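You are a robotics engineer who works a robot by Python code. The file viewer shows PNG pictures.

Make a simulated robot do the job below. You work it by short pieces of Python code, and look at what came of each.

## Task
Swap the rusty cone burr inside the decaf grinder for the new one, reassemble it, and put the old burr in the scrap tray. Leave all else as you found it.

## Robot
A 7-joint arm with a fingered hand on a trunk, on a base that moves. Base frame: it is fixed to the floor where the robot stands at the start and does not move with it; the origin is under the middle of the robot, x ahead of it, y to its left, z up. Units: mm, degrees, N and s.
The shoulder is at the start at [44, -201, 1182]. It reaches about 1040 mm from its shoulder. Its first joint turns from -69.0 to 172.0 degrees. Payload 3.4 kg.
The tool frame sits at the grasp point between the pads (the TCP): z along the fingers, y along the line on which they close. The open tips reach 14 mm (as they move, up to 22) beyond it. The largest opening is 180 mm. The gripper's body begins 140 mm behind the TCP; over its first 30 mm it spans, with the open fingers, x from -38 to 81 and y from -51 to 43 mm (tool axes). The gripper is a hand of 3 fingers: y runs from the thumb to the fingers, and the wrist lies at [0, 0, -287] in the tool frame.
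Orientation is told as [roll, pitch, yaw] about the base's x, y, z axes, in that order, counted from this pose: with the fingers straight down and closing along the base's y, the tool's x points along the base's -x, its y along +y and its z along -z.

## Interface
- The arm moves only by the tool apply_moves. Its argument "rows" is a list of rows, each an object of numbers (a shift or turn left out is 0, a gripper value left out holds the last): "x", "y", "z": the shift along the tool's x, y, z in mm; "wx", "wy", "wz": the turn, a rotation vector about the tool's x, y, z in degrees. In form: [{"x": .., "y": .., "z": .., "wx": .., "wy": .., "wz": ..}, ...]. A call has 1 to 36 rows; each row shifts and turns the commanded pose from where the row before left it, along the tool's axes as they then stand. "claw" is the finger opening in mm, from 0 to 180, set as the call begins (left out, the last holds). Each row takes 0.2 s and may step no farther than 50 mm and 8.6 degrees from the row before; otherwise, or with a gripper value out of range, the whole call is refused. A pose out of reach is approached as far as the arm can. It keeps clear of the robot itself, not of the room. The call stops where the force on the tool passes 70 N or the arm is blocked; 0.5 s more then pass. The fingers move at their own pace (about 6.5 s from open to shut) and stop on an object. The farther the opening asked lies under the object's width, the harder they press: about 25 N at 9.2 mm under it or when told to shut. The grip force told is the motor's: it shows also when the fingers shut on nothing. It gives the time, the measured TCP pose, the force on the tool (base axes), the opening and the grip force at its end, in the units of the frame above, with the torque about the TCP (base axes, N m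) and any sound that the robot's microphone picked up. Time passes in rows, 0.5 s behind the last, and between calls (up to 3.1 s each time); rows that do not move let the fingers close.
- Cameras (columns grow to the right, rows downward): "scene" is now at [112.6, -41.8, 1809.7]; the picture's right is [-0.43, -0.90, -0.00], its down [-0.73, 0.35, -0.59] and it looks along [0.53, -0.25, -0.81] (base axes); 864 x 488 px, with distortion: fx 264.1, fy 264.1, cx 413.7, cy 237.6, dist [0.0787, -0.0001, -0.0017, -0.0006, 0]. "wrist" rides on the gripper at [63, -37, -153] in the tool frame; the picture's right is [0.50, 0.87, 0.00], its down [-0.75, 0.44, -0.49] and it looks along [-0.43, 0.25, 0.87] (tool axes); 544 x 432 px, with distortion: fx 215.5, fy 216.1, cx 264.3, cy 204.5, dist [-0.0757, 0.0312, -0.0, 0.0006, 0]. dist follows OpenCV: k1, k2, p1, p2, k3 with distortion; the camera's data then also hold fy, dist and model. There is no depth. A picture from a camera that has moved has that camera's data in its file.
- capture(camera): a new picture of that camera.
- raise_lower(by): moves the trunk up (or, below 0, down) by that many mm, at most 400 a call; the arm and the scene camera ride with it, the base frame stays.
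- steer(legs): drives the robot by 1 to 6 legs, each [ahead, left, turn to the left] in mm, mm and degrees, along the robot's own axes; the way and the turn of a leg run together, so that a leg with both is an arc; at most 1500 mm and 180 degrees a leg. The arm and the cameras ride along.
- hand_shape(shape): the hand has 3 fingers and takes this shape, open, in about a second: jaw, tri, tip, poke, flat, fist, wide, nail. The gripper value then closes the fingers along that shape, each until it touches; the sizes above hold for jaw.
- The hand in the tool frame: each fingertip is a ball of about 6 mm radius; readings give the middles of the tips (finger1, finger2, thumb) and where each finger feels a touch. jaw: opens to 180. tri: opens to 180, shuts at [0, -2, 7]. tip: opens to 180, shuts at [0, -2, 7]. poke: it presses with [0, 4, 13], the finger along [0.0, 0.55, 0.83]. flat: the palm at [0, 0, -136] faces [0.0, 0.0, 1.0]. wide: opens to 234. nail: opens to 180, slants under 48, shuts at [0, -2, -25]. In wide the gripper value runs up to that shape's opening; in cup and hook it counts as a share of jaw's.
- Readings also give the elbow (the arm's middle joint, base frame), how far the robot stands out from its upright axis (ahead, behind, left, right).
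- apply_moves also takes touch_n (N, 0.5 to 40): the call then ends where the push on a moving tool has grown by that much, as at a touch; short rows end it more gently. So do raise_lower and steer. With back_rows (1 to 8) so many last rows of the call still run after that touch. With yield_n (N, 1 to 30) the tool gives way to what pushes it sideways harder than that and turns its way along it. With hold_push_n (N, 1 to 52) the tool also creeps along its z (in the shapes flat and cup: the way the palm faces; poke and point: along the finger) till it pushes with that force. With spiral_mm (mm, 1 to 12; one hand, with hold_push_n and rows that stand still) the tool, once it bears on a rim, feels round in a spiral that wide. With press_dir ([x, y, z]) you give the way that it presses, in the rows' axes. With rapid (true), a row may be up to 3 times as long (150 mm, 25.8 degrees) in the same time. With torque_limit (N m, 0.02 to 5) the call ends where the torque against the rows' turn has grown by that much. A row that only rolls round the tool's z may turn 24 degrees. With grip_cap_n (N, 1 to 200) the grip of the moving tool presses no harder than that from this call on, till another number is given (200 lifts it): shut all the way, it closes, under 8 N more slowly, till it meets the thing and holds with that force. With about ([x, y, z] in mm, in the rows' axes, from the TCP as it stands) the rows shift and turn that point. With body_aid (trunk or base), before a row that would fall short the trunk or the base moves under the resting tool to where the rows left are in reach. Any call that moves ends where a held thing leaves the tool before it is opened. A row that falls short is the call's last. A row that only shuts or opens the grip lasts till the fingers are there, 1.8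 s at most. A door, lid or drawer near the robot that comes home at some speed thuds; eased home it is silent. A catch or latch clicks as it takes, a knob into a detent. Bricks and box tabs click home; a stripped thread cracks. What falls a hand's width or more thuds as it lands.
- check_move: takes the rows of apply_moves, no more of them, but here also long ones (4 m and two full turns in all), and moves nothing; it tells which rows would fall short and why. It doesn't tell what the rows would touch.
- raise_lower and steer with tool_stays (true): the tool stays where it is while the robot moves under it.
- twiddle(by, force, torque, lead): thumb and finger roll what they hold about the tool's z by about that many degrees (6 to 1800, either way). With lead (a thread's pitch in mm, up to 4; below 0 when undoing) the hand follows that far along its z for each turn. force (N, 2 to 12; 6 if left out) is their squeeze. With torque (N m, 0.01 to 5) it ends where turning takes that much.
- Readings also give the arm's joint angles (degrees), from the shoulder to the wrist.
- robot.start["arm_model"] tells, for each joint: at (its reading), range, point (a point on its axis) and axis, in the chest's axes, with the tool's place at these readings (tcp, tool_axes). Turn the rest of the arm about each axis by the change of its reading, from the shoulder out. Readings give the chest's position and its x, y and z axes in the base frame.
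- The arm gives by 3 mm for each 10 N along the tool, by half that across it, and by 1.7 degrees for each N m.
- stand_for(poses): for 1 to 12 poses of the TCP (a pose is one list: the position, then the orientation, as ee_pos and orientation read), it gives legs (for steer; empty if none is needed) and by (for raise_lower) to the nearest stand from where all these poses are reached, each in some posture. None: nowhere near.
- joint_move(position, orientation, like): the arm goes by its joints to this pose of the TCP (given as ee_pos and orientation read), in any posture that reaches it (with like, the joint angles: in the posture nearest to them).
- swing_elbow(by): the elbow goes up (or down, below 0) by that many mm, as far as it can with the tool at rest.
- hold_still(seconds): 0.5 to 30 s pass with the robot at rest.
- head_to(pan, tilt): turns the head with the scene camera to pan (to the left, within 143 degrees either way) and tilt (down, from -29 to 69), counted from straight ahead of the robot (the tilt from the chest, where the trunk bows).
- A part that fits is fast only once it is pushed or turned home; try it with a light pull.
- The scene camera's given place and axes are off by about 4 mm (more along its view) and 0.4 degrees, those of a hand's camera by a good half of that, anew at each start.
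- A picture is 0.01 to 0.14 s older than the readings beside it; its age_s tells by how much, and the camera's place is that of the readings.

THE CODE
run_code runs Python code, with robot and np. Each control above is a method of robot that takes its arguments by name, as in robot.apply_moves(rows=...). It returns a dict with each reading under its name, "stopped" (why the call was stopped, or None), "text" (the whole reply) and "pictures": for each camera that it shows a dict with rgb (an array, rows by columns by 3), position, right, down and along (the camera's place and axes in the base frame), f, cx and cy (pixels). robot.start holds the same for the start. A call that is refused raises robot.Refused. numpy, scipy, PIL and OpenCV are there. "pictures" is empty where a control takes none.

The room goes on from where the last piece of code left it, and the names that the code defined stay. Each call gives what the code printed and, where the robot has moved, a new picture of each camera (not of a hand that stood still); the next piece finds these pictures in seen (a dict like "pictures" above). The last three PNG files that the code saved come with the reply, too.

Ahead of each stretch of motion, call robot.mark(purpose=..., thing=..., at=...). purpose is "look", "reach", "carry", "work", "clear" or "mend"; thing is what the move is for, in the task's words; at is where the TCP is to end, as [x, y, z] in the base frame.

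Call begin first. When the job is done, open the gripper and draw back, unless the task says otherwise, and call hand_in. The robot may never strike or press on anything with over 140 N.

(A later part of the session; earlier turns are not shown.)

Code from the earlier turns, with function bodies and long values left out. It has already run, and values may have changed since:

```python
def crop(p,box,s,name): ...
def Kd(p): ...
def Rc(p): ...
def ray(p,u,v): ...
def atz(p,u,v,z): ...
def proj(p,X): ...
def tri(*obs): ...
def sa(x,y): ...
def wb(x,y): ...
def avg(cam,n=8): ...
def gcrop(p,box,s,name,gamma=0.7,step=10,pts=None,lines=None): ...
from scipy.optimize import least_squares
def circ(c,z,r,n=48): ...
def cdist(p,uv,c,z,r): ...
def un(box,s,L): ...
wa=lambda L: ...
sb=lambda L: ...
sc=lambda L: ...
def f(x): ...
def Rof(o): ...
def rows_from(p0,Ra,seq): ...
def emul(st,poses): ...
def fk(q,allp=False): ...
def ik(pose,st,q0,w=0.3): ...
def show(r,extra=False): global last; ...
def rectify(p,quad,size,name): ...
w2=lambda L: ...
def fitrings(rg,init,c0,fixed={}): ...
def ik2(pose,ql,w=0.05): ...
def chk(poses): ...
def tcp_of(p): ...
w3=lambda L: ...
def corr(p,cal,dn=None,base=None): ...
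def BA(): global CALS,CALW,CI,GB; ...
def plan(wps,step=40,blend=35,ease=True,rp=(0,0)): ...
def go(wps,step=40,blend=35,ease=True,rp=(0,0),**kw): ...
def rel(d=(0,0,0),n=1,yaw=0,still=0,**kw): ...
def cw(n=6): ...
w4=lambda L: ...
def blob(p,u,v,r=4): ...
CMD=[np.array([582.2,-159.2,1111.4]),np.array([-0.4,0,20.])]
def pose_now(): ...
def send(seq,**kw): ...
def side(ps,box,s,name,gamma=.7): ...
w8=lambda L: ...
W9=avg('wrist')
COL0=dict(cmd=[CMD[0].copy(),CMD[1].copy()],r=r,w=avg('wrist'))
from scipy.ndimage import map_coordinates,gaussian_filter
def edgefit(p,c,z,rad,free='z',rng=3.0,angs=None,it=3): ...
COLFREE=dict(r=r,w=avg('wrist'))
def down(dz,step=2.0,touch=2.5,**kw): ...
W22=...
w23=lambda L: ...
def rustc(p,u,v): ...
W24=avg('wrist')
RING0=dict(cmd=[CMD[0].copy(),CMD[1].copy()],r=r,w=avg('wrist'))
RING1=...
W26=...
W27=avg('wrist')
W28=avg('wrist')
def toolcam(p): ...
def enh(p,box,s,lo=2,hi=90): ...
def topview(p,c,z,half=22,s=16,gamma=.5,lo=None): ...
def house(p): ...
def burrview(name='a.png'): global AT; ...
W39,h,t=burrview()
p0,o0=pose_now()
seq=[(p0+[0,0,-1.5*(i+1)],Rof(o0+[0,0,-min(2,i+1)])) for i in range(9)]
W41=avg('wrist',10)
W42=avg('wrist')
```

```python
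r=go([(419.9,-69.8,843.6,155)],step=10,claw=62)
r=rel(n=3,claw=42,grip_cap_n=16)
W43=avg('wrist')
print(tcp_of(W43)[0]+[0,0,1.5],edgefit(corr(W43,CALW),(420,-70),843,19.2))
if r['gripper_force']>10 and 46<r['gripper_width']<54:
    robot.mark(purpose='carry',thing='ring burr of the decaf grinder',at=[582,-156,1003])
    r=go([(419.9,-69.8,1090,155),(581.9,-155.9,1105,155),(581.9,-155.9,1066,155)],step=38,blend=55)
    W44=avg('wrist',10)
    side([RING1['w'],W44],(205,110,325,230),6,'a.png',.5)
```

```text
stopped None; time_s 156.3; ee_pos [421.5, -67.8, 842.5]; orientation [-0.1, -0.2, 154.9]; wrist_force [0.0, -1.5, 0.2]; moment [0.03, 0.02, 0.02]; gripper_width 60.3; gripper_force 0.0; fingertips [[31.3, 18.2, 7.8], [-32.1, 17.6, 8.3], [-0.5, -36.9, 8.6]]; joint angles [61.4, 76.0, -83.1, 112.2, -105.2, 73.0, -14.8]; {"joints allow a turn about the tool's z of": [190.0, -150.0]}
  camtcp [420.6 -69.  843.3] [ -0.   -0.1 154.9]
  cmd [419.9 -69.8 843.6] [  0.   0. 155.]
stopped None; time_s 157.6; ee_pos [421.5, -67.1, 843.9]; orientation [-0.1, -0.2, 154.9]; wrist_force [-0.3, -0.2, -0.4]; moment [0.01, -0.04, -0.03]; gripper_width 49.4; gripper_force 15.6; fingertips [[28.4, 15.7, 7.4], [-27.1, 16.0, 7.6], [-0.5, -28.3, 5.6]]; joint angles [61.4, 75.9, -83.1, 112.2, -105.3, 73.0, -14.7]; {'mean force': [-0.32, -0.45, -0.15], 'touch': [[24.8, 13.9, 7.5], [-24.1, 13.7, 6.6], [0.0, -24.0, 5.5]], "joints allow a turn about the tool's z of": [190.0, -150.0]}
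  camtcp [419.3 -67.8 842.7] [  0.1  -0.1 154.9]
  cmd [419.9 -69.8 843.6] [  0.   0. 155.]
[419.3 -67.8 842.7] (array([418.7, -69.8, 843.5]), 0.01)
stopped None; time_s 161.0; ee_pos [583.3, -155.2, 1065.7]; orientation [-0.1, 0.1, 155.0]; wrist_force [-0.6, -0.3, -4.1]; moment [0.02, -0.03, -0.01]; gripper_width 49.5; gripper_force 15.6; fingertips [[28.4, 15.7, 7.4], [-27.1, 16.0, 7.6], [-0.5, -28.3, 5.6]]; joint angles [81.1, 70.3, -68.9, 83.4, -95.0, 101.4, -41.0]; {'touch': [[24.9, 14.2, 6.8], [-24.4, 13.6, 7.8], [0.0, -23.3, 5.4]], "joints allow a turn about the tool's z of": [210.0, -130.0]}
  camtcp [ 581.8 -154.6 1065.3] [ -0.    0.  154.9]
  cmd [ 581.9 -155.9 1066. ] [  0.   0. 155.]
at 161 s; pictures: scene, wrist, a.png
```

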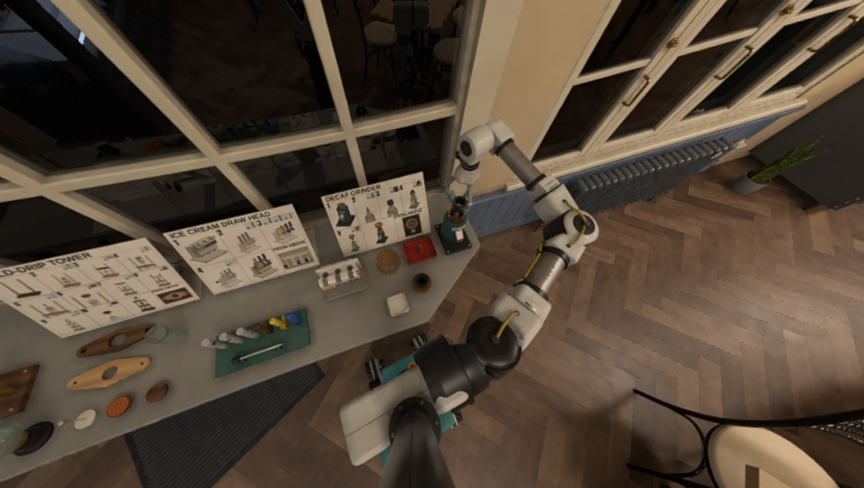

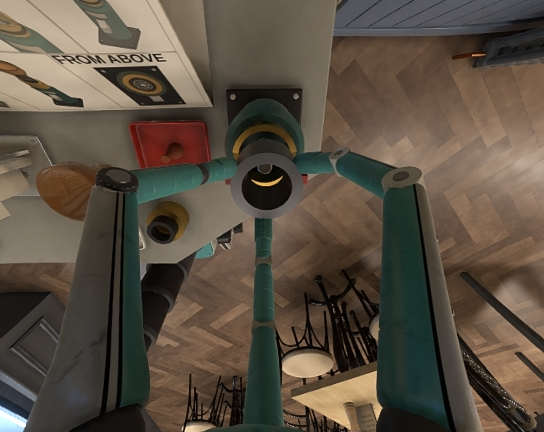

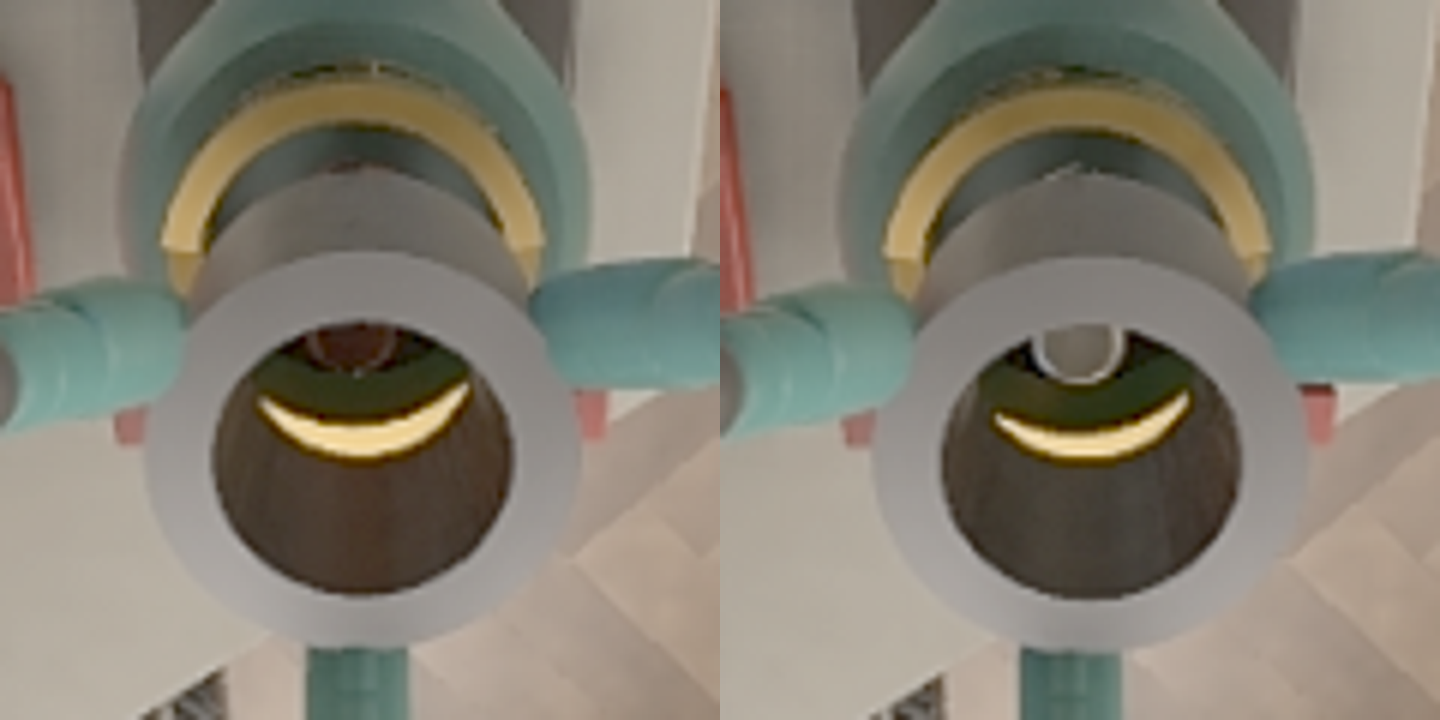

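```python
r=go([(581.9,-155.5,1036,155)],step=12)
def ringview():
    w=avg('wrist',10);p=corr(w,CALW);t=tcp_of(w)[0]+[0,0,1.5]
    A=list(range(-50,62,3))
    print('tcp',t,'ring top',edgefit(p,t[:2],t[2]+.5,19.2),'ring bot',edgefit(p,t[:2],t[2]-41.5,28,free='r',angs=list(range(-45,56,3)),rng=2),'house',edgefit(p,(581,-156),988.5,35,free='r',angs=A,rng=2.5))
    return w
W45=ringview()
for w in (RING1['w'],W44):
    p=corr(w,CALW);t=tcp_of(w)[0]+[0,0,1.5]
    print('ref tcp',t,'ring top',edgefit(p,t[:2],t[2]+.5,19.2),'ring bot',edgefit(p,t[:2],t[2]-41.5,28,free='r',angs=list(range(-45,56,3)),rng=2),'house',edgefit(p,(581,-156),988.5,35,free='r',angs=list(range(-50,62,3)),rng=2.5))
side([RING0['w'],W45],(205,110,325,230),6,'a.png',.5)
```

```text
stopped None; time_s 162.4; ee_pos [583.7, -155.3, 1035.2]; orientation [-0.1, 0.2, 155.0]; wrist_force [-0.3, 0.7, -3.4]; moment [-0.04, 0.02, 0.0]; gripper_width 49.5; gripper_force 16.5; fingertips [[28.4, 15.7, 7.4], [-27.1, 16.0, 7.6], [-0.5, -28.3, 5.6]]; joint angles [78.2, 70.6, -69.6, 83.8, -95.4, 97.8, -40.8]; {'touch': [[24.5, 13.9, 6.8], [-24.2, 13.2, 7.4], [0.2, -24.7, 5.8]], "joints allow a turn about the tool's z of": [210.0, -130.0]}
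  camtcp [ 582.7 -154.1 1034.8] [ -0.1   0.1 154.9]
  cmd [ 581.9 -155.5 1036. ] [  0.   0. 155.]
tcp [ 582.7 -154.1 1034.8] ring top (array([ 581.9, -156.1, 1034.9]), 0.1) ring bot (array([ 582.7, -155.7,   27.1]), 0.11) house (array([ 586.5, -155.1,   31.8]), 0.2)
ref tcp [ 581.1 -156.8 1068.2] ring top (array([ 580.8, -157.8, 1068.4]), 0.11) ring bot (array([ 580.3, -157.7,   28.2]), 0.12) house (array([ 579.7, -156.1,   35.3]), 0.18)
ref tcp [ 581.8 -154.6 1065.3] ring top (array([ 581. , -156.7, 1065.7]), 0.11) ring bot (array([ 580.9, -156.6,   28. ]), 0.1) house (array([ 580.2, -155.3,   35.3]), 0.11)
at 162 s; pictures: scene, wrist, a.png
```

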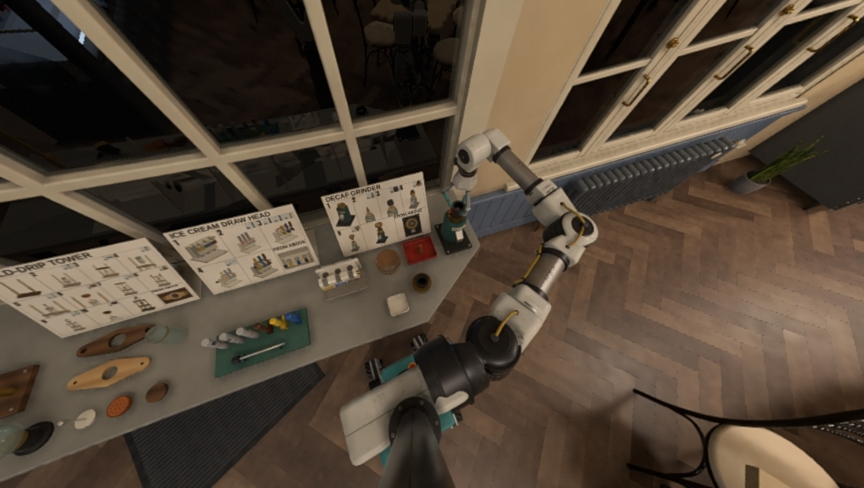

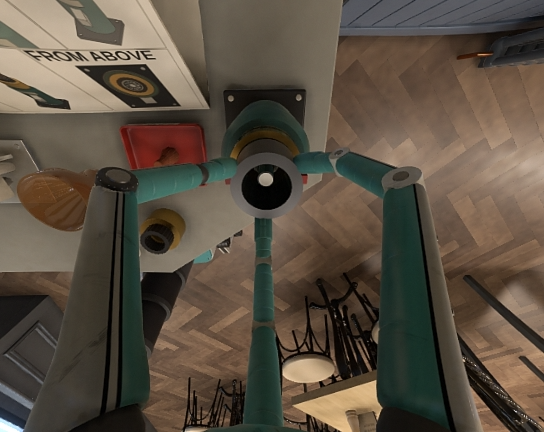

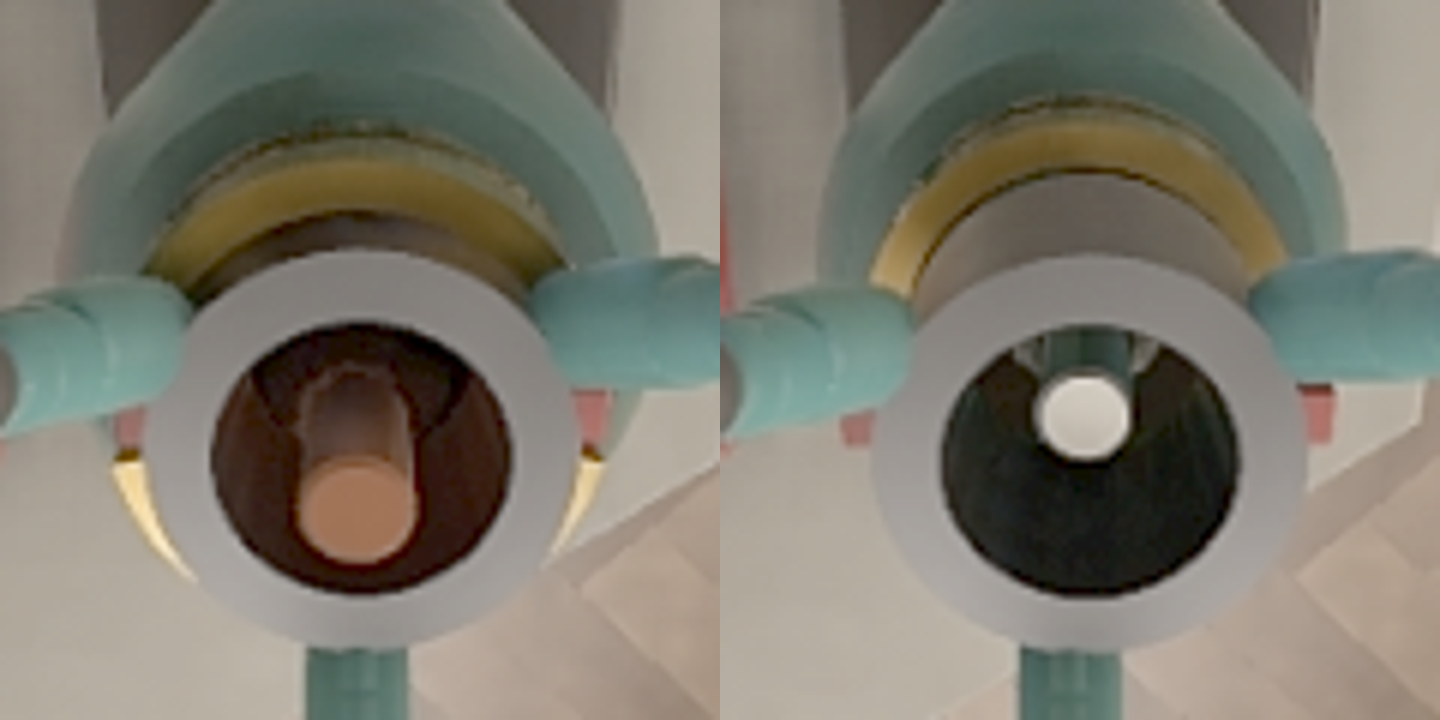

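```python
print(atz(corr(W45,CALW),265.5,179.3,1018))
p0,o0=pose_now()
seq=[(p0+[-0.9,0.7,-1.5-2.5*i],Rof(o0)) for i in range(16)]
r=send(seq,touch_n=4.0)
if r['stopped']: CMD[0][:2]=seq[0][0][:2];CMD[1]=o0
W46=avg('wrist',10)
side([RING0['w'],W46],(205,110,325,230),6,'a.png',.5)
```

```text
[ 581.8 -155.6 1018. ]
stopped stopped in row 16: the force on the tool changed by as much as was asked; the commanded pose now lies on the row's line, as far along as the tool got; time_s 166.1; ee_pos [583.4, -154.2, 1002.4]; orientation [-0.1, 0.1, 155.0]; wrist_force [-0.6, 1.1, 0.1]; moment [0.01, 0.02, -0.03]; gripper_width 49.8; gripper_force 15.7; fingertips [[28.4, 15.7, 7.4], [-27.1, 16.0, 7.6], [-0.5, -28.3, 5.6]]; joint angles [75.0, 70.7, -70.4, 83.8, -96.0, 94.0, -40.9]; {'touch': [[24.9, 14.7, 6.7], [-23.2, 12.3, 6.8], [0.8, -25.6, 6.0]], "joints allow a turn about the tool's z of": [210.0, -130.0], 'stopped in row 16': "the force on the tool changed by as much as was asked; the commanded pose now lies on the row's line, as far along as the tool got"}
  camtcp [ 580.8 -153.6 1002.2] [ -0.1   0.1 154.9]
  cmd [ 582.1 -153.9 1002.3] [ -0.1   0.1 155. ]
at 166 s; pictures: scene, wrist, a.png
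```

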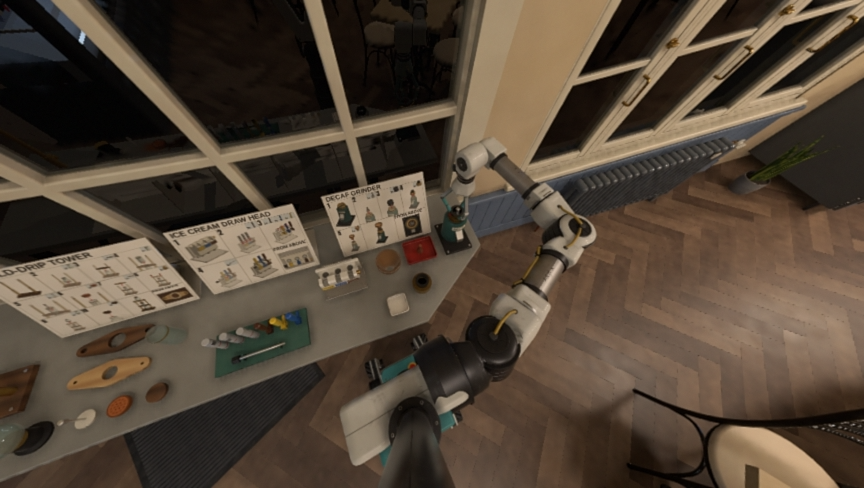

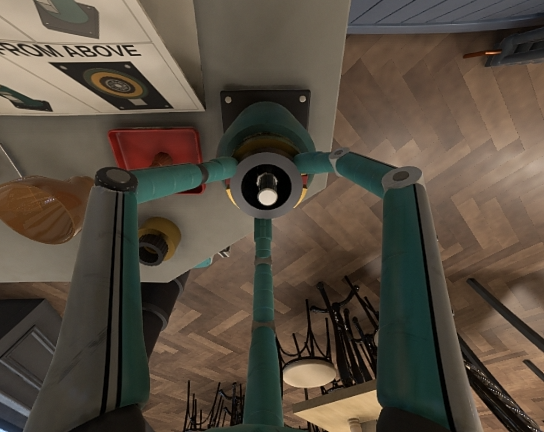

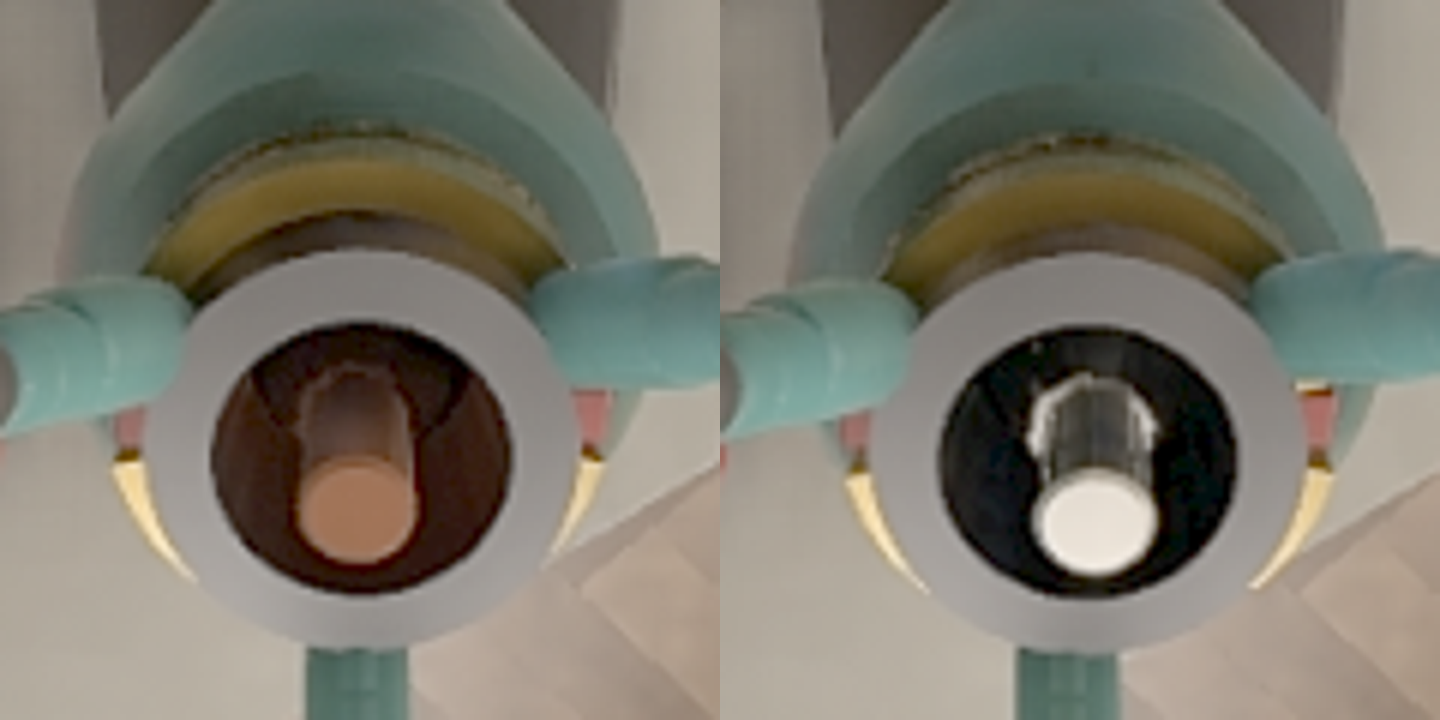

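```python
robot.mark(purpose='clear',thing='ring burr of the decaf grinder',at=[581,-155,1060])
r=rel(n=1,claw=64)
W47=avg('wrist');p=corr(W47,CALW)
print('ring',edgefit(p,(581.5,-156.2),1003,28.0),edgefit(p,(581.5,-156.2),1003,19.2))
robot.mark(purpose='reach',thing='decaf grinder collar',at=[370,45,830])
r=go([(581,-154.8,1085,160),(370,44,1020,220),(370,44,880,225)],step=42,blend=60,claw=98)
W48=avg('wrist')
for w in (W22,W48): print(tcp_of(w)[0]+[0,0,1.5],edgefit(corr(w,CALW),(370,44),864,28.4))
print('ref',tcp_of(COLFREE['w'])[0]+[0,0,1.5],edgefit(corr(COLFREE['w'],CALW),(581,-157),1047,28.4))
side([W24,W47],(205,110,325,230),6,'a.png',.5)
```

```text
stopped None; time_s 167.5; ee_pos [582.2, -155.0, 1001.6]; orientation [-0.1, 0.2, 155.0]; wrist_force [0.3, 0.8, -0.5]; moment [0.01, -0.01, 0.03]; gripper_width 63.8; gripper_force 0.2; fingertips [[34.1, 20.1, 6.5], [-33.6, 19.8, 7.1], [-0.8, -38.4, 7.3]]; joint angles [74.9, 70.8, -70.4, 83.9, -96.0, 93.8, -40.9]; {'mean force': [0.2, 0.36, 0.57], "joints allow a turn about the tool's z of": [210.0, -130.0]}
  camtcp [ 581.6 -154.4 1001.9] [ -0.1   0.1 154.9]
  cmd [ 581.  -154.8 1002.3] [  0.   0. 155.]
ring (array([ 581.2, -155.6, 1002.1]), 0.13) (array([ 581.6, -155.6, 1003.2]), 0.1)
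stopped None; time_s 171.3; ee_pos [371.4, 45.9, 879.2]; orientation [0.0, -0.2, -135.3]; wrist_force [0.0, 0.0, 0.1]; moment [-0.02, -0.03, 0.01]; gripper_width 97.6; gripper_force 0.1; fingertips [[47.4, 27.3, 7.0], [-48.2, 28.5, 7.5], [-0.1, -54.9, 8.2]]; joint angles [62.4, 63.4, -78.9, 123.1, -108.6, 85.1, -63.4]; {"joints allow a turn about the tool's z of": [240.0, -110.0]}
  camtcp [372.2  45.6 879.7] [   0.    -0.1 -135.3]
  cmd [370.  44. 880.] [   0.    0. -135.]
[370.4  44.6 830.6] (array([369.1,  42.2, 865.8]), 0.46)
[372.2  45.6 879.7] (array([369.2,  42.4, 864.6]), 0.32)
ref [ 581.1 -156.6 1013.3] (array([ 580.1, -158.4, 1048.4]), 0.47)
at 171 s; pictures: scene, wrist, a.png
```

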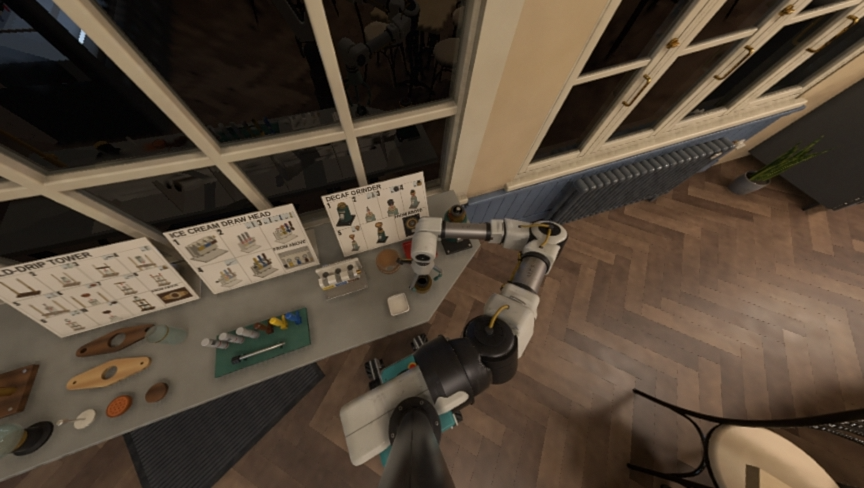

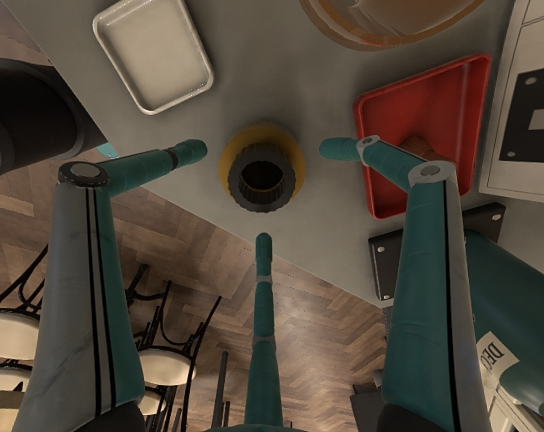

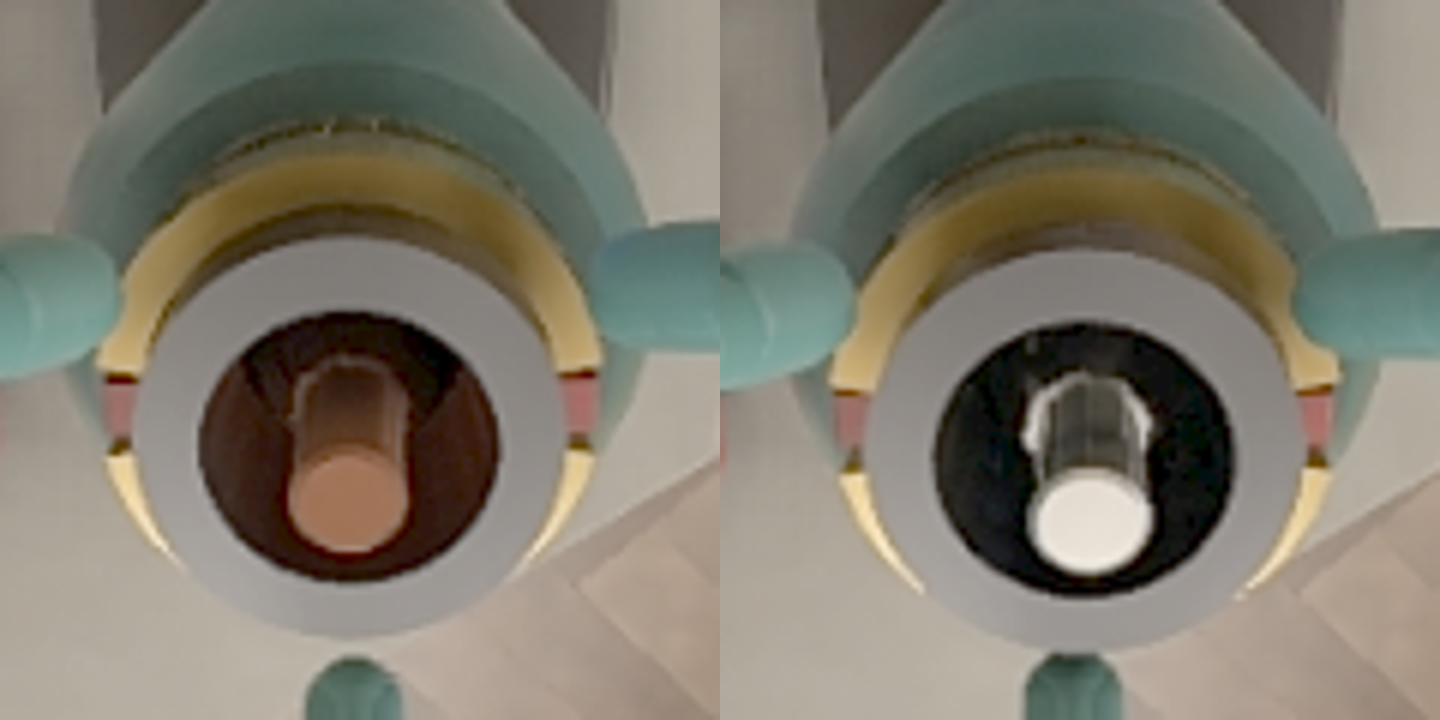

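```python
CMD[1][2]%=360
r=go([(368.4,41.4,829,225.2)],step=18,claw=90)
r=rel(n=1,claw=65,grip_cap_n=25)
def colview(w=None):
    w=w or avg('wrist',8);p=corr(w,CALW);t,o=tcp_of(w);t=t+[0,0,1.5];c=o[2]+210
    print('tcp',t,'black',edgefit(p,t[:2],t[2]+36,28.4),'brass top',edgefit(p,t[:2],t[2]+10,41.0,angs=np.arange(c-100,c+101,4)));return w
W49=colview()
if r['gripper_force']>15 and 70<r['gripper_width']<80:
    robot.mark(purpose='carry',thing='decaf grinder collar',at=[581.5,-156,1004])
    CMD[1][2]%=360
    r=go([(368.4,41.4,1060,225),(581.2,-156.3,1105,225),(581.2,-156.3,1040,225)],step=40,blend=60)
    W50=colview()
    side([W49,W50],(195,100,335,260),5,'a.png',.5)
```

```text
stopped None; time_s 173.5; ee_pos [370.6, 40.6, 828.5]; orientation [0.0, 0.0, -134.8]; wrist_force [0.1, 0.1, -0.2]; moment [-0.03, 0.0, 0.01]; gripper_width 89.5; gripper_force 0.1; fingertips [[43.8, 25.8, 7.6], [-43.8, 24.7, 6.4], [-0.2, -51.2, 7.7]]; joint angles [58.5, 62.5, -82.6, 119.5, -113.6, 79.2, -64.8]; {"joints allow a turn about the tool's z of": [240.0, -110.0]}
  camtcp [369.8  42.  829.6] [  -0.1   -0.1 -134.8]
  cmd [368.4  41.4 829. ] [   0.     0.  -134.8]
stopped None; time_s 174.6; ee_pos [370.4, 40.5, 828.2]; orientation [0.0, 0.0, -134.8]; wrist_force [-0.6, -0.2, 0.1]; moment [-0.05, -0.03, 0.01]; gripper_width 75.0; gripper_force 25.1; fingertips [[37.3, 23.5, 7.3], [-37.0, 23.4, 6.9], [-0.1, -42.6, 6.3]]; joint angles [58.5, 62.4, -82.6, 119.6, -113.7, 79.3, -64.7]; {'mean force': [-0.3, 0.02, 0.03], 'touch': [[34.2, 21.2, 6.5], [-35.1, 20.7, 7.2], [0.3, -39.7, 6.2]], "joints allow a turn about the tool's z of": [240.0, -110.0]}
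  camtcp [369.6  41.9 829.3] [  -0.    -0.1 -134.8]
  cmd [368.4  41.4 829. ] [   0.     0.  -134.8]
tcp [369.6  41.9 829.3] black (array([369.6,  41.4, 867.1]), 0.51) brass top (array([369.3,  40.7, 840.8]), 0.13)
stopped None; time_s 179.1; ee_pos [581.5, -154.5, 1040.5]; orientation [0.0, 0.0, -134.8]; wrist_force [0.4, 0.4, -2.9]; moment [-0.01, 0.0, 0.01]; gripper_width 75.2; gripper_force 25.7; fingertips [[37.7, 22.1, 6.7], [-37.0, 23.4, 6.9], [-0.1, -42.6, 6.3]]; joint angles [78.9, 70.7, -69.6, 84.0, -95.3, 98.8, -111.0]; {'touch': [[35.7, 19.9, 7.2], [-33.6, 20.9, 6.4], [0.1, -40.1, 5.9]], "joints allow a turn about the tool's z of": [280.0, -60.0]}
  camtcp [ 580.7 -154.3 1039.9] [  -0.1   -0.1 -134.7]
  cmd [ 581.2 -156.3 1040. ] [   0.    0. -135.]
tcp [ 580.7 -154.3 1039.9] black (array([ 580.8, -154.2, 1077.7]), 0.44) brass top (array([ 580.4, -155. , 1051.4]), 0.16)
at 179 s; pictures: scene, wrist, a.png
```

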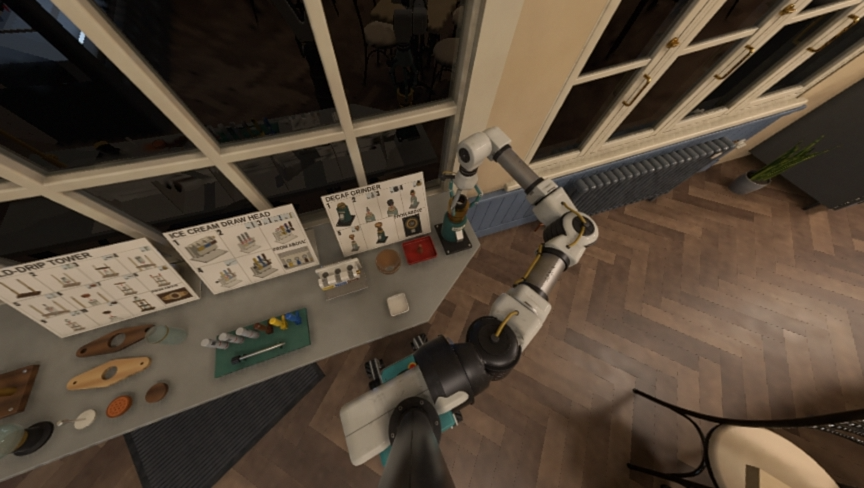

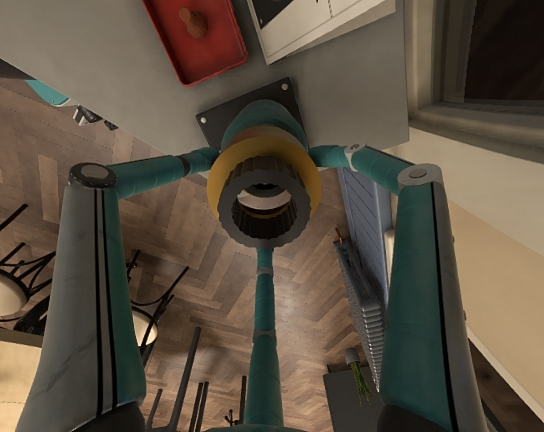

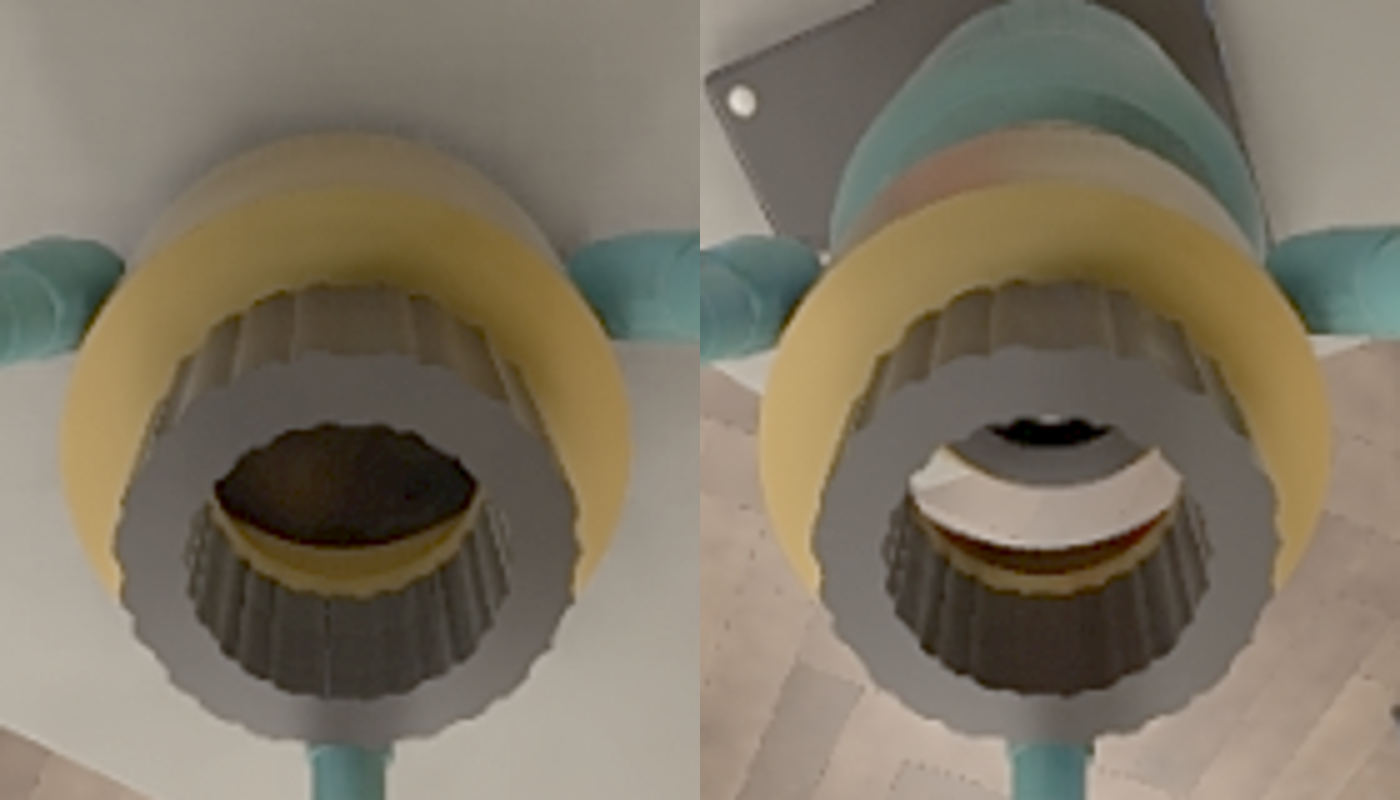

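```python
def fit2(p,c,z,rad,angs,rng=3.):
    g=gaussian_filter(p['rgb'].astype(float),(0.6,0.6,0));x=np.array(c[:2],float);t=np.radians(angs)
    for k in range(3):
        ds=np.arange(-rng,rng+.01,.1);D=[]
        for a in t:
            q=proj(p,np.c_[x[0]+(rad+ds)*np.cos(a),x[1]+(rad+ds)*np.sin(a),np.full(len(ds),z)])
            v=np.array([map_coordinates(g[...,ch],[q[:,1],q[:,0]],order=1) for ch in range(3)])
            D.append(ds[gaussian_filter(np.linalg.norm(np.gradient(v,axis=1),axis=0),4).argmax()])
        s=least_squares(lambda d:d[0]*np.cos(t)+d[1]*np.sin(t)-D,[0,0],loss='cauchy',f_scale=.4);x+=s.x;rng=max(1.5,rng*.7)
    return x,round(float(np.median(abs(s.fun))),2)
for w in (W27,W47,W39,W50):
    p=corr(w,CALW);c=tcp_of(w)[1][2]+210
    print(fit2(p,(581,-156),961.5,41.7,np.arange(c-55,c+56,3)))
p=corr(W50,CALW)
print('collar bottom',fit2(p,(580.5,-155),1011.5,41,np.arange(75-55,75+56,3)),'ring far edge',fit2(p,(581,-156),1002.2,28,np.arange(255-40,255+41,3)))
```

```text
(array([ 580.4, -155.4]), 0.09)
(array([ 580.9, -156. ]), 0.09)
(array([ 580. , -155.1]), 0.11)
(array([ 580.9, -155.9]), 0.1)
collar bottom (array([ 580.2, -154.8]), 0.1) ring far edge (array([ 581.1, -155.3]), 0.1)
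at 179 s; pictures: none, as the robot has not moved
```

```python
p0,o0=pose_now()
seq=[(p0+[0.7,-0.9,-3*(i+1)],Rof(o0)) for i in range(10)]+[(p0+[0.7,-0.9,-30-2*(i+1)],Rof(o0)) for i in range(7)]
r=send(seq,touch_n=4.0)
if r['stopped']: CMD[0][:2]=seq[0][0][:2];CMD[1]=o0
W51=colview()
```

```text
stopped stopped in row 17: the force on the tool changed by as much as was asked; the commanded pose now lies on the row's line, as far along as the tool got; time_s 183.0; ee_pos [582.9, -157.6, 1001.9]; orientation [0.0, 0.0, -134.8]; wrist_force [-1.1, 0.4, -1.3]; moment [0.0, -0.02, -0.02]; gripper_width 75.2; gripper_force 25.0; fingertips [[37.5, 22.0, 7.3], [-38.1, 20.2, 6.9], [0.1, -44.2, 7.2]]; joint angles [75.1, 70.7, -70.5, 83.5, -96.0, 94.2, -111.5]; {'touch': [[34.8, 19.8, 6.0], [-35.3, 19.6, 6.6], [-0.9, -41.1, 6.7]], "joints allow a turn about the tool's z of": [280.0, -60.0], 'stopped in row 17': "the force on the tool changed by as much as was asked; the commanded pose now lies on the row's line, as far along as the tool got"}
  camtcp [ 583.4 -156.1 1002.3] [  -0.    -0.  -134.7]
  cmd [ 583.1 -156.8 1002.1] [  -0.    -0.  -134.7]
tcp [ 583.4 -156.1 1002.3] black (array([ 581.9, -155.3, 1040.3]), 0.47) brass top (array([ 581.9, -156.2, 1014. ]), 0.14)
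at 183 s; pictures: scene, wrist
```

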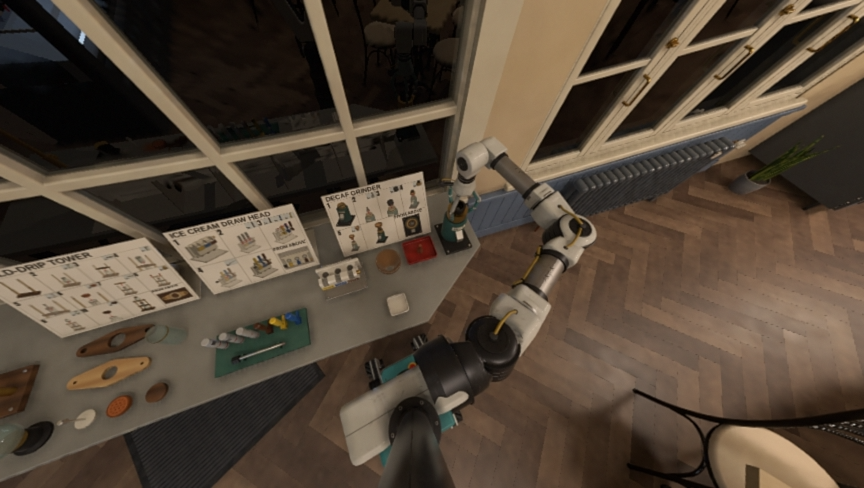

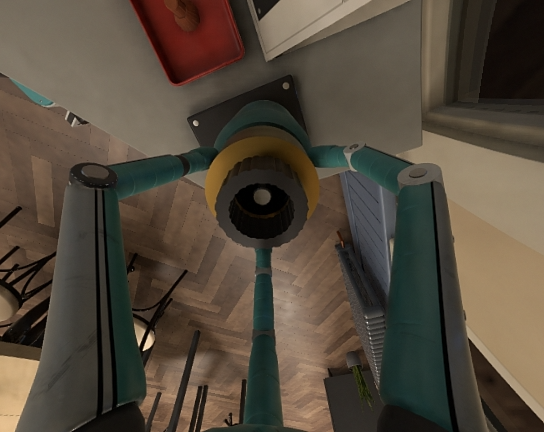

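```python
robot.mark(purpose='work',thing='decaf grinder collar',at=[581.5,-156.5,996])
colview(COL0['w']);colview(W9)
p0,o0=pose_now();o0[2]%=360
p1=p0+[-0.7,0.3,0]
ys=[o0[2]-6]+list(np.linspace(o0[2]-6,-45,19)[1:])
r=send([(p1,Rof([0,0,y])) for y in ys],hold_push_n=4,torque_limit=0.6)
CMD[0][:2]=p1[:2];CMD[1][:2]=0
W52=colview()
```

```text
tcp [ 581.7 -155.5  994.9] black (array([ 581.8, -156.5, 1033.4]), 0.46) brass top (array([ 582.4, -156.8, 1007.4]), 0.13)
tcp [ 581.8 -155.8  996.7] black (array([ 582.1, -157.2, 1034.6]), 0.39) brass top (array([ 582.7, -157.5, 1008.4]), 0.15)
stopped None; time_s 187.4; ee_pos [582.3, -155.0, 1000.1]; orientation [-0.1, -0.1, -44.9]; wrist_force [2.4, -2.0, 1.8]; moment [-0.02, -0.04, 0.07]; gripper_width 75.3; gripper_force 24.4; fingertips [[37.1, 21.2, 5.7], [-36.8, 20.9, 6.3], [0.1, -44.2, 7.2]]; joint angles [66.7, 69.6, -59.2, 83.9, -99.4, 97.1, 158.4]; {'touch': [[35.5, 18.5, 5.7], [-34.5, 20.0, 5.6], [-0.4, -41.2, 7.4]], "joints allow a turn about the tool's z of": [10.0, -330.0]}
  camtcp [ 581.3 -155.3  999.8] [  0.    0.1 -45. ]
  cmd [ 581.8 -155.2 1000. ] [ -0.   -0.  -44.9]
tcp [ 581.3 -155.3  999.8] black (array([ 580.5, -156.8, 1037.8]), 0.43) brass top (array([ 581.3, -156.9, 1011.6]), 0.15)
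at 187 s; pictures: scene, wrist
```

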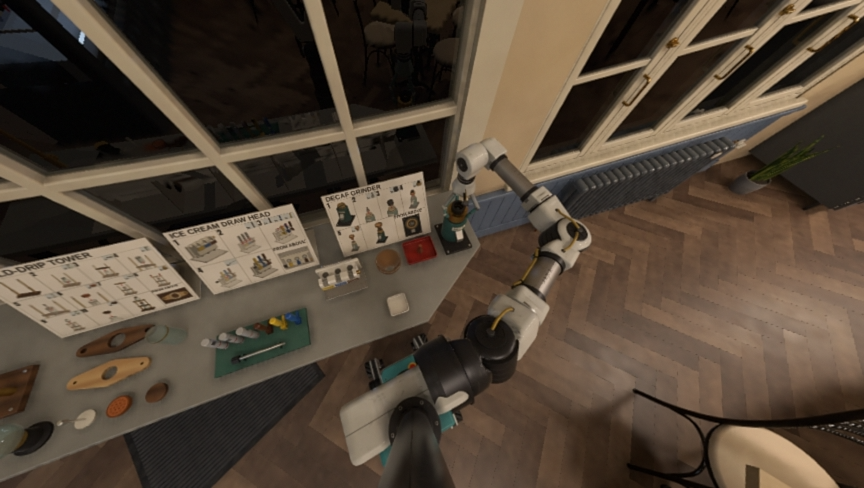

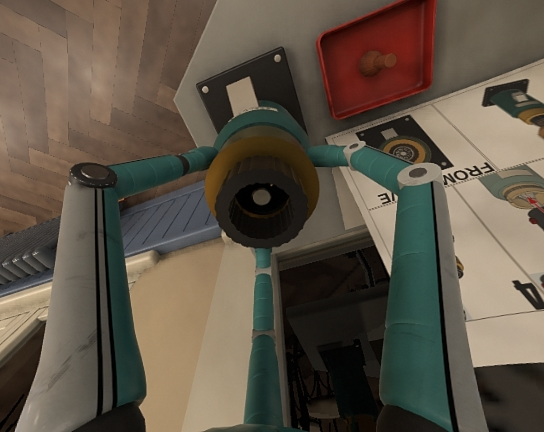

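```python
theta=900
def regrip():
    CMD[1][:2]=0
    rel(n=1,claw=92)
    y=(CMD[1][2]+180)%360-180
    rel(n=14,yaw=275-y)
    return rel(n=1,claw=65)
for k in range(2):
    r=regrip()
    p1=CMD[0].copy()
    r=rel(n=17,yaw=-320,hold_push_n=3,torque_limit=0.6);theta-=320
    CMD[0][:2]=p1[:2]
    W53=colview()
    if r['stopped']: break
print(theta)
```

```text
stopped None; time_s 189.1; ee_pos [582.2, -155.1, 1000.0]; orientation [-0.1, 0.0, -44.9]; wrist_force [-1.1, -0.2, -0.3]; moment [0.01, -0.01, 0.04]; gripper_width 91.2; gripper_force 0.1; fingertips [[44.8, 25.7, 7.8], [-45.7, 25.9, 6.8], [-0.4, -53.0, 6.9]]; joint angles [66.7, 69.6, -59.2, 83.8, -99.3, 97.1, 158.3]; {'mean force': [0.86, -0.83, 0.0], "joints allow a turn about the tool's z of": [10.0, -330.0]}
  camtcp [ 581.2 -155.4  999.8] [  0.    0.1 -44.9]
  cmd [ 581.2 -156.9 1000. ] [  0.    0.  -44.9]
stopped None; time_s 192.4; ee_pos [581.7, -155.0, 998.6]; orientation [0.0, 0.1, -85.1]; wrist_force [-0.1, -0.4, -0.1]; moment [-0.01, 0.0, -0.01]; gripper_width 91.2; gripper_force 0.1; fingertips [[44.8, 25.7, 7.8], [-45.9, 26.2, 7.4], [-0.4, -53.0, 6.9]]; joint angles [72.6, 70.7, -67.4, 83.9, -96.7, 94.6, -161.2]; {"joints allow a turn about the tool's z of": [330.0, -10.0]}
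  camtcp [ 580.8 -156.1  997.9] [  0.    0.2 -85.1]
  cmd [ 581.2 -156.9 1000. ] [  0.   0. -85.]
stopped None; time_s 193.5; ee_pos [581.4, -155.0, 998.4]; orientation [0.0, 0.1, -85.2]; wrist_force [-2.2, 0.5, 0.7]; moment [0.02, -0.07, 0.05]; gripper_width 74.7; gripper_force 25.0; fingertips [[38.3, 21.9, 6.9], [-38.1, 22.0, 7.0], [0.1, -42.2, 5.6]]; joint angles [72.5, 70.8, -67.4, 84.0, -96.7, 94.6, -161.1]; {'mean force': [-0.7, -0.36, 0.18], 'touch': [[35.3, 19.4, 7.8], [-36.1, 20.9, 7.8], [-0.8, -38.8, 6.0]], "joints allow a turn about the tool's z of": [330.0, -10.0]}
  camtcp [ 580.2 -155.9  998.6] [ -0.    0.1 -85.1]
  cmd [ 581.2 -156.9 1000. ] [  0.   0. -85.]
stopped None; time_s 197.6; ee_pos [580.5, -155.3, 995.4]; orientation [0.0, 0.3, -45.3]; wrist_force [-2.8, -2.3, 1.6]; moment [0.05, -0.05, 0.03]; gripper_width 75.1; gripper_force 24.3; fingertips [[37.3, 21.8, 6.7], [-37.8, 23.3, 7.5], [0.1, -42.2, 5.6]]; joint angles [62.7, 68.9, -53.9, 83.9, -101.0, 98.5, 158.3]; {'touch': [[34.9, 21.0, 7.2], [-35.9, 21.9, 6.6], [0.3, -39.1, 5.9]], "joints allow a turn about the tool's z of": [10.0, -330.0]}
  camtcp [ 578.7 -158.   996. ] [ -0.    0.2 -45.3]
  cmd [ 579.6 -156.6  995.7] [ -0.    0.3 -45.3]
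tcp [ 578.7 -158.   996. ] black (array([ 579.9, -158.4, 1035.8]), 0.46) brass top (array([ 580.5, -158.4, 1009.7]), 0.15)
stopped None; time_s 199.3; ee_pos [580.7, -155.3, 995.2]; orientation [0.0, 0.3, -45.3]; wrist_force [-0.2, 0.4, -0.4]; moment [-0.01, 0.04, -0.02]; gripper_width 91.0; gripper_force 0.0; fingertips [[45.3, 26.3, 7.5], [-44.4, 25.5, 7.0], [0.1, -51.4, 7.5]]; joint angles [62.6, 69.1, -53.9, 84.0, -100.9, 98.4, 158.3]; {'mean force': [-0.95, -0.42, 0.97], "joints allow a turn about the tool's z of": [10.0, -330.0]}
  camtcp [ 578.9 -158.   995.8] [ -0.    0.3 -45.3]
  cmd [ 581.2 -156.9  995.7] [  0.    0.  -45.3]
stopped None; time_s 202.7; ee_pos [581.8, -155.6, 995.7]; orientation [-0.1, 0.1, -84.7]; wrist_force [0.1, -0.3, 0.0]; moment [0.0, -0.01, 0.02]; gripper_width 90.9; gripper_force 0.1; fingertips [[45.3, 26.3, 7.5], [-44.4, 25.5, 7.0], [0.1, -51.4, 7.5]]; joint angles [68.2, 70.0, -61.7, 84.0, -98.6, 96.1, -161.7]; {"joints allow a turn about the tool's z of": [330.0, -10.0]}
  camtcp [ 581.4 -154.4  995.9] [ -0.2  -0.  -84.7]
  cmd [ 581.2 -156.9  995.7] [  0.   0. -85.]
stopped None; time_s 203.9; ee_pos [581.8, -155.3, 994.2]; orientation [-0.1, 0.1, -84.8]; wrist_force [-1.3, 0.6, -0.1]; moment [-0.01, -0.05, -0.02]; gripper_width 74.7; gripper_force 25.5; fingertips [[37.4, 21.9, 6.8], [-37.8, 23.2, 7.2], [-0.1, -43.1, 5.8]]; joint angles [68.1, 70.1, -61.7, 84.0, -98.6, 96.0, -161.6]; {'mean force': [-0.74, 0.0, 0.02], 'touch': [[33.3, 20.1, 7.1], [-35.9, 20.9, 6.8], [0.2, -39.8, 6.0]], "joints allow a turn about the tool's z of": [330.0, -10.0]}
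  camtcp [ 580.1 -156.   994.6] [ -0.1   0.1 -84.8]
  cmd [ 581.2 -156.9  995.7] [  0.   0. -85.]
stopped None; time_s 208.0; ee_pos [581.8, -155.0, 993.0]; orientation [0.3, 0.2, -44.6]; wrist_force [-2.4, -1.6, 1.7]; moment [-0.05, -0.01, 0.07]; gripper_width 75.1; gripper_force 25.3; fingertips [[36.1, 21.7, 7.4], [-39.1, 21.7, 7.2], [-0.1, -43.1, 5.8]]; joint angles [58.0, 67.8, -47.5, 84.1, -103.3, 100.0, 157.3]; {'touch': [[34.6, 20.3, 6.6], [-37.8, 19.3, 7.9], [0.2, -40.4, 6.3]], "joints allow a turn about the tool's z of": [10.0, -330.0]}
  camtcp [ 580.4 -155.   992.4] [  0.2   0.1 -44.6]
  cmd [ 581.1 -155.   992.7] [  0.2   0.2 -44.6]
tcp [ 580.4 -155.   992.4] black (array([ 575.1, -153.5, 1031.2]), 1.7) brass top (array([ 581.6, -156.5, 1008.2]), 0.15)
260
at 208 s; pictures: scene, wrist
```

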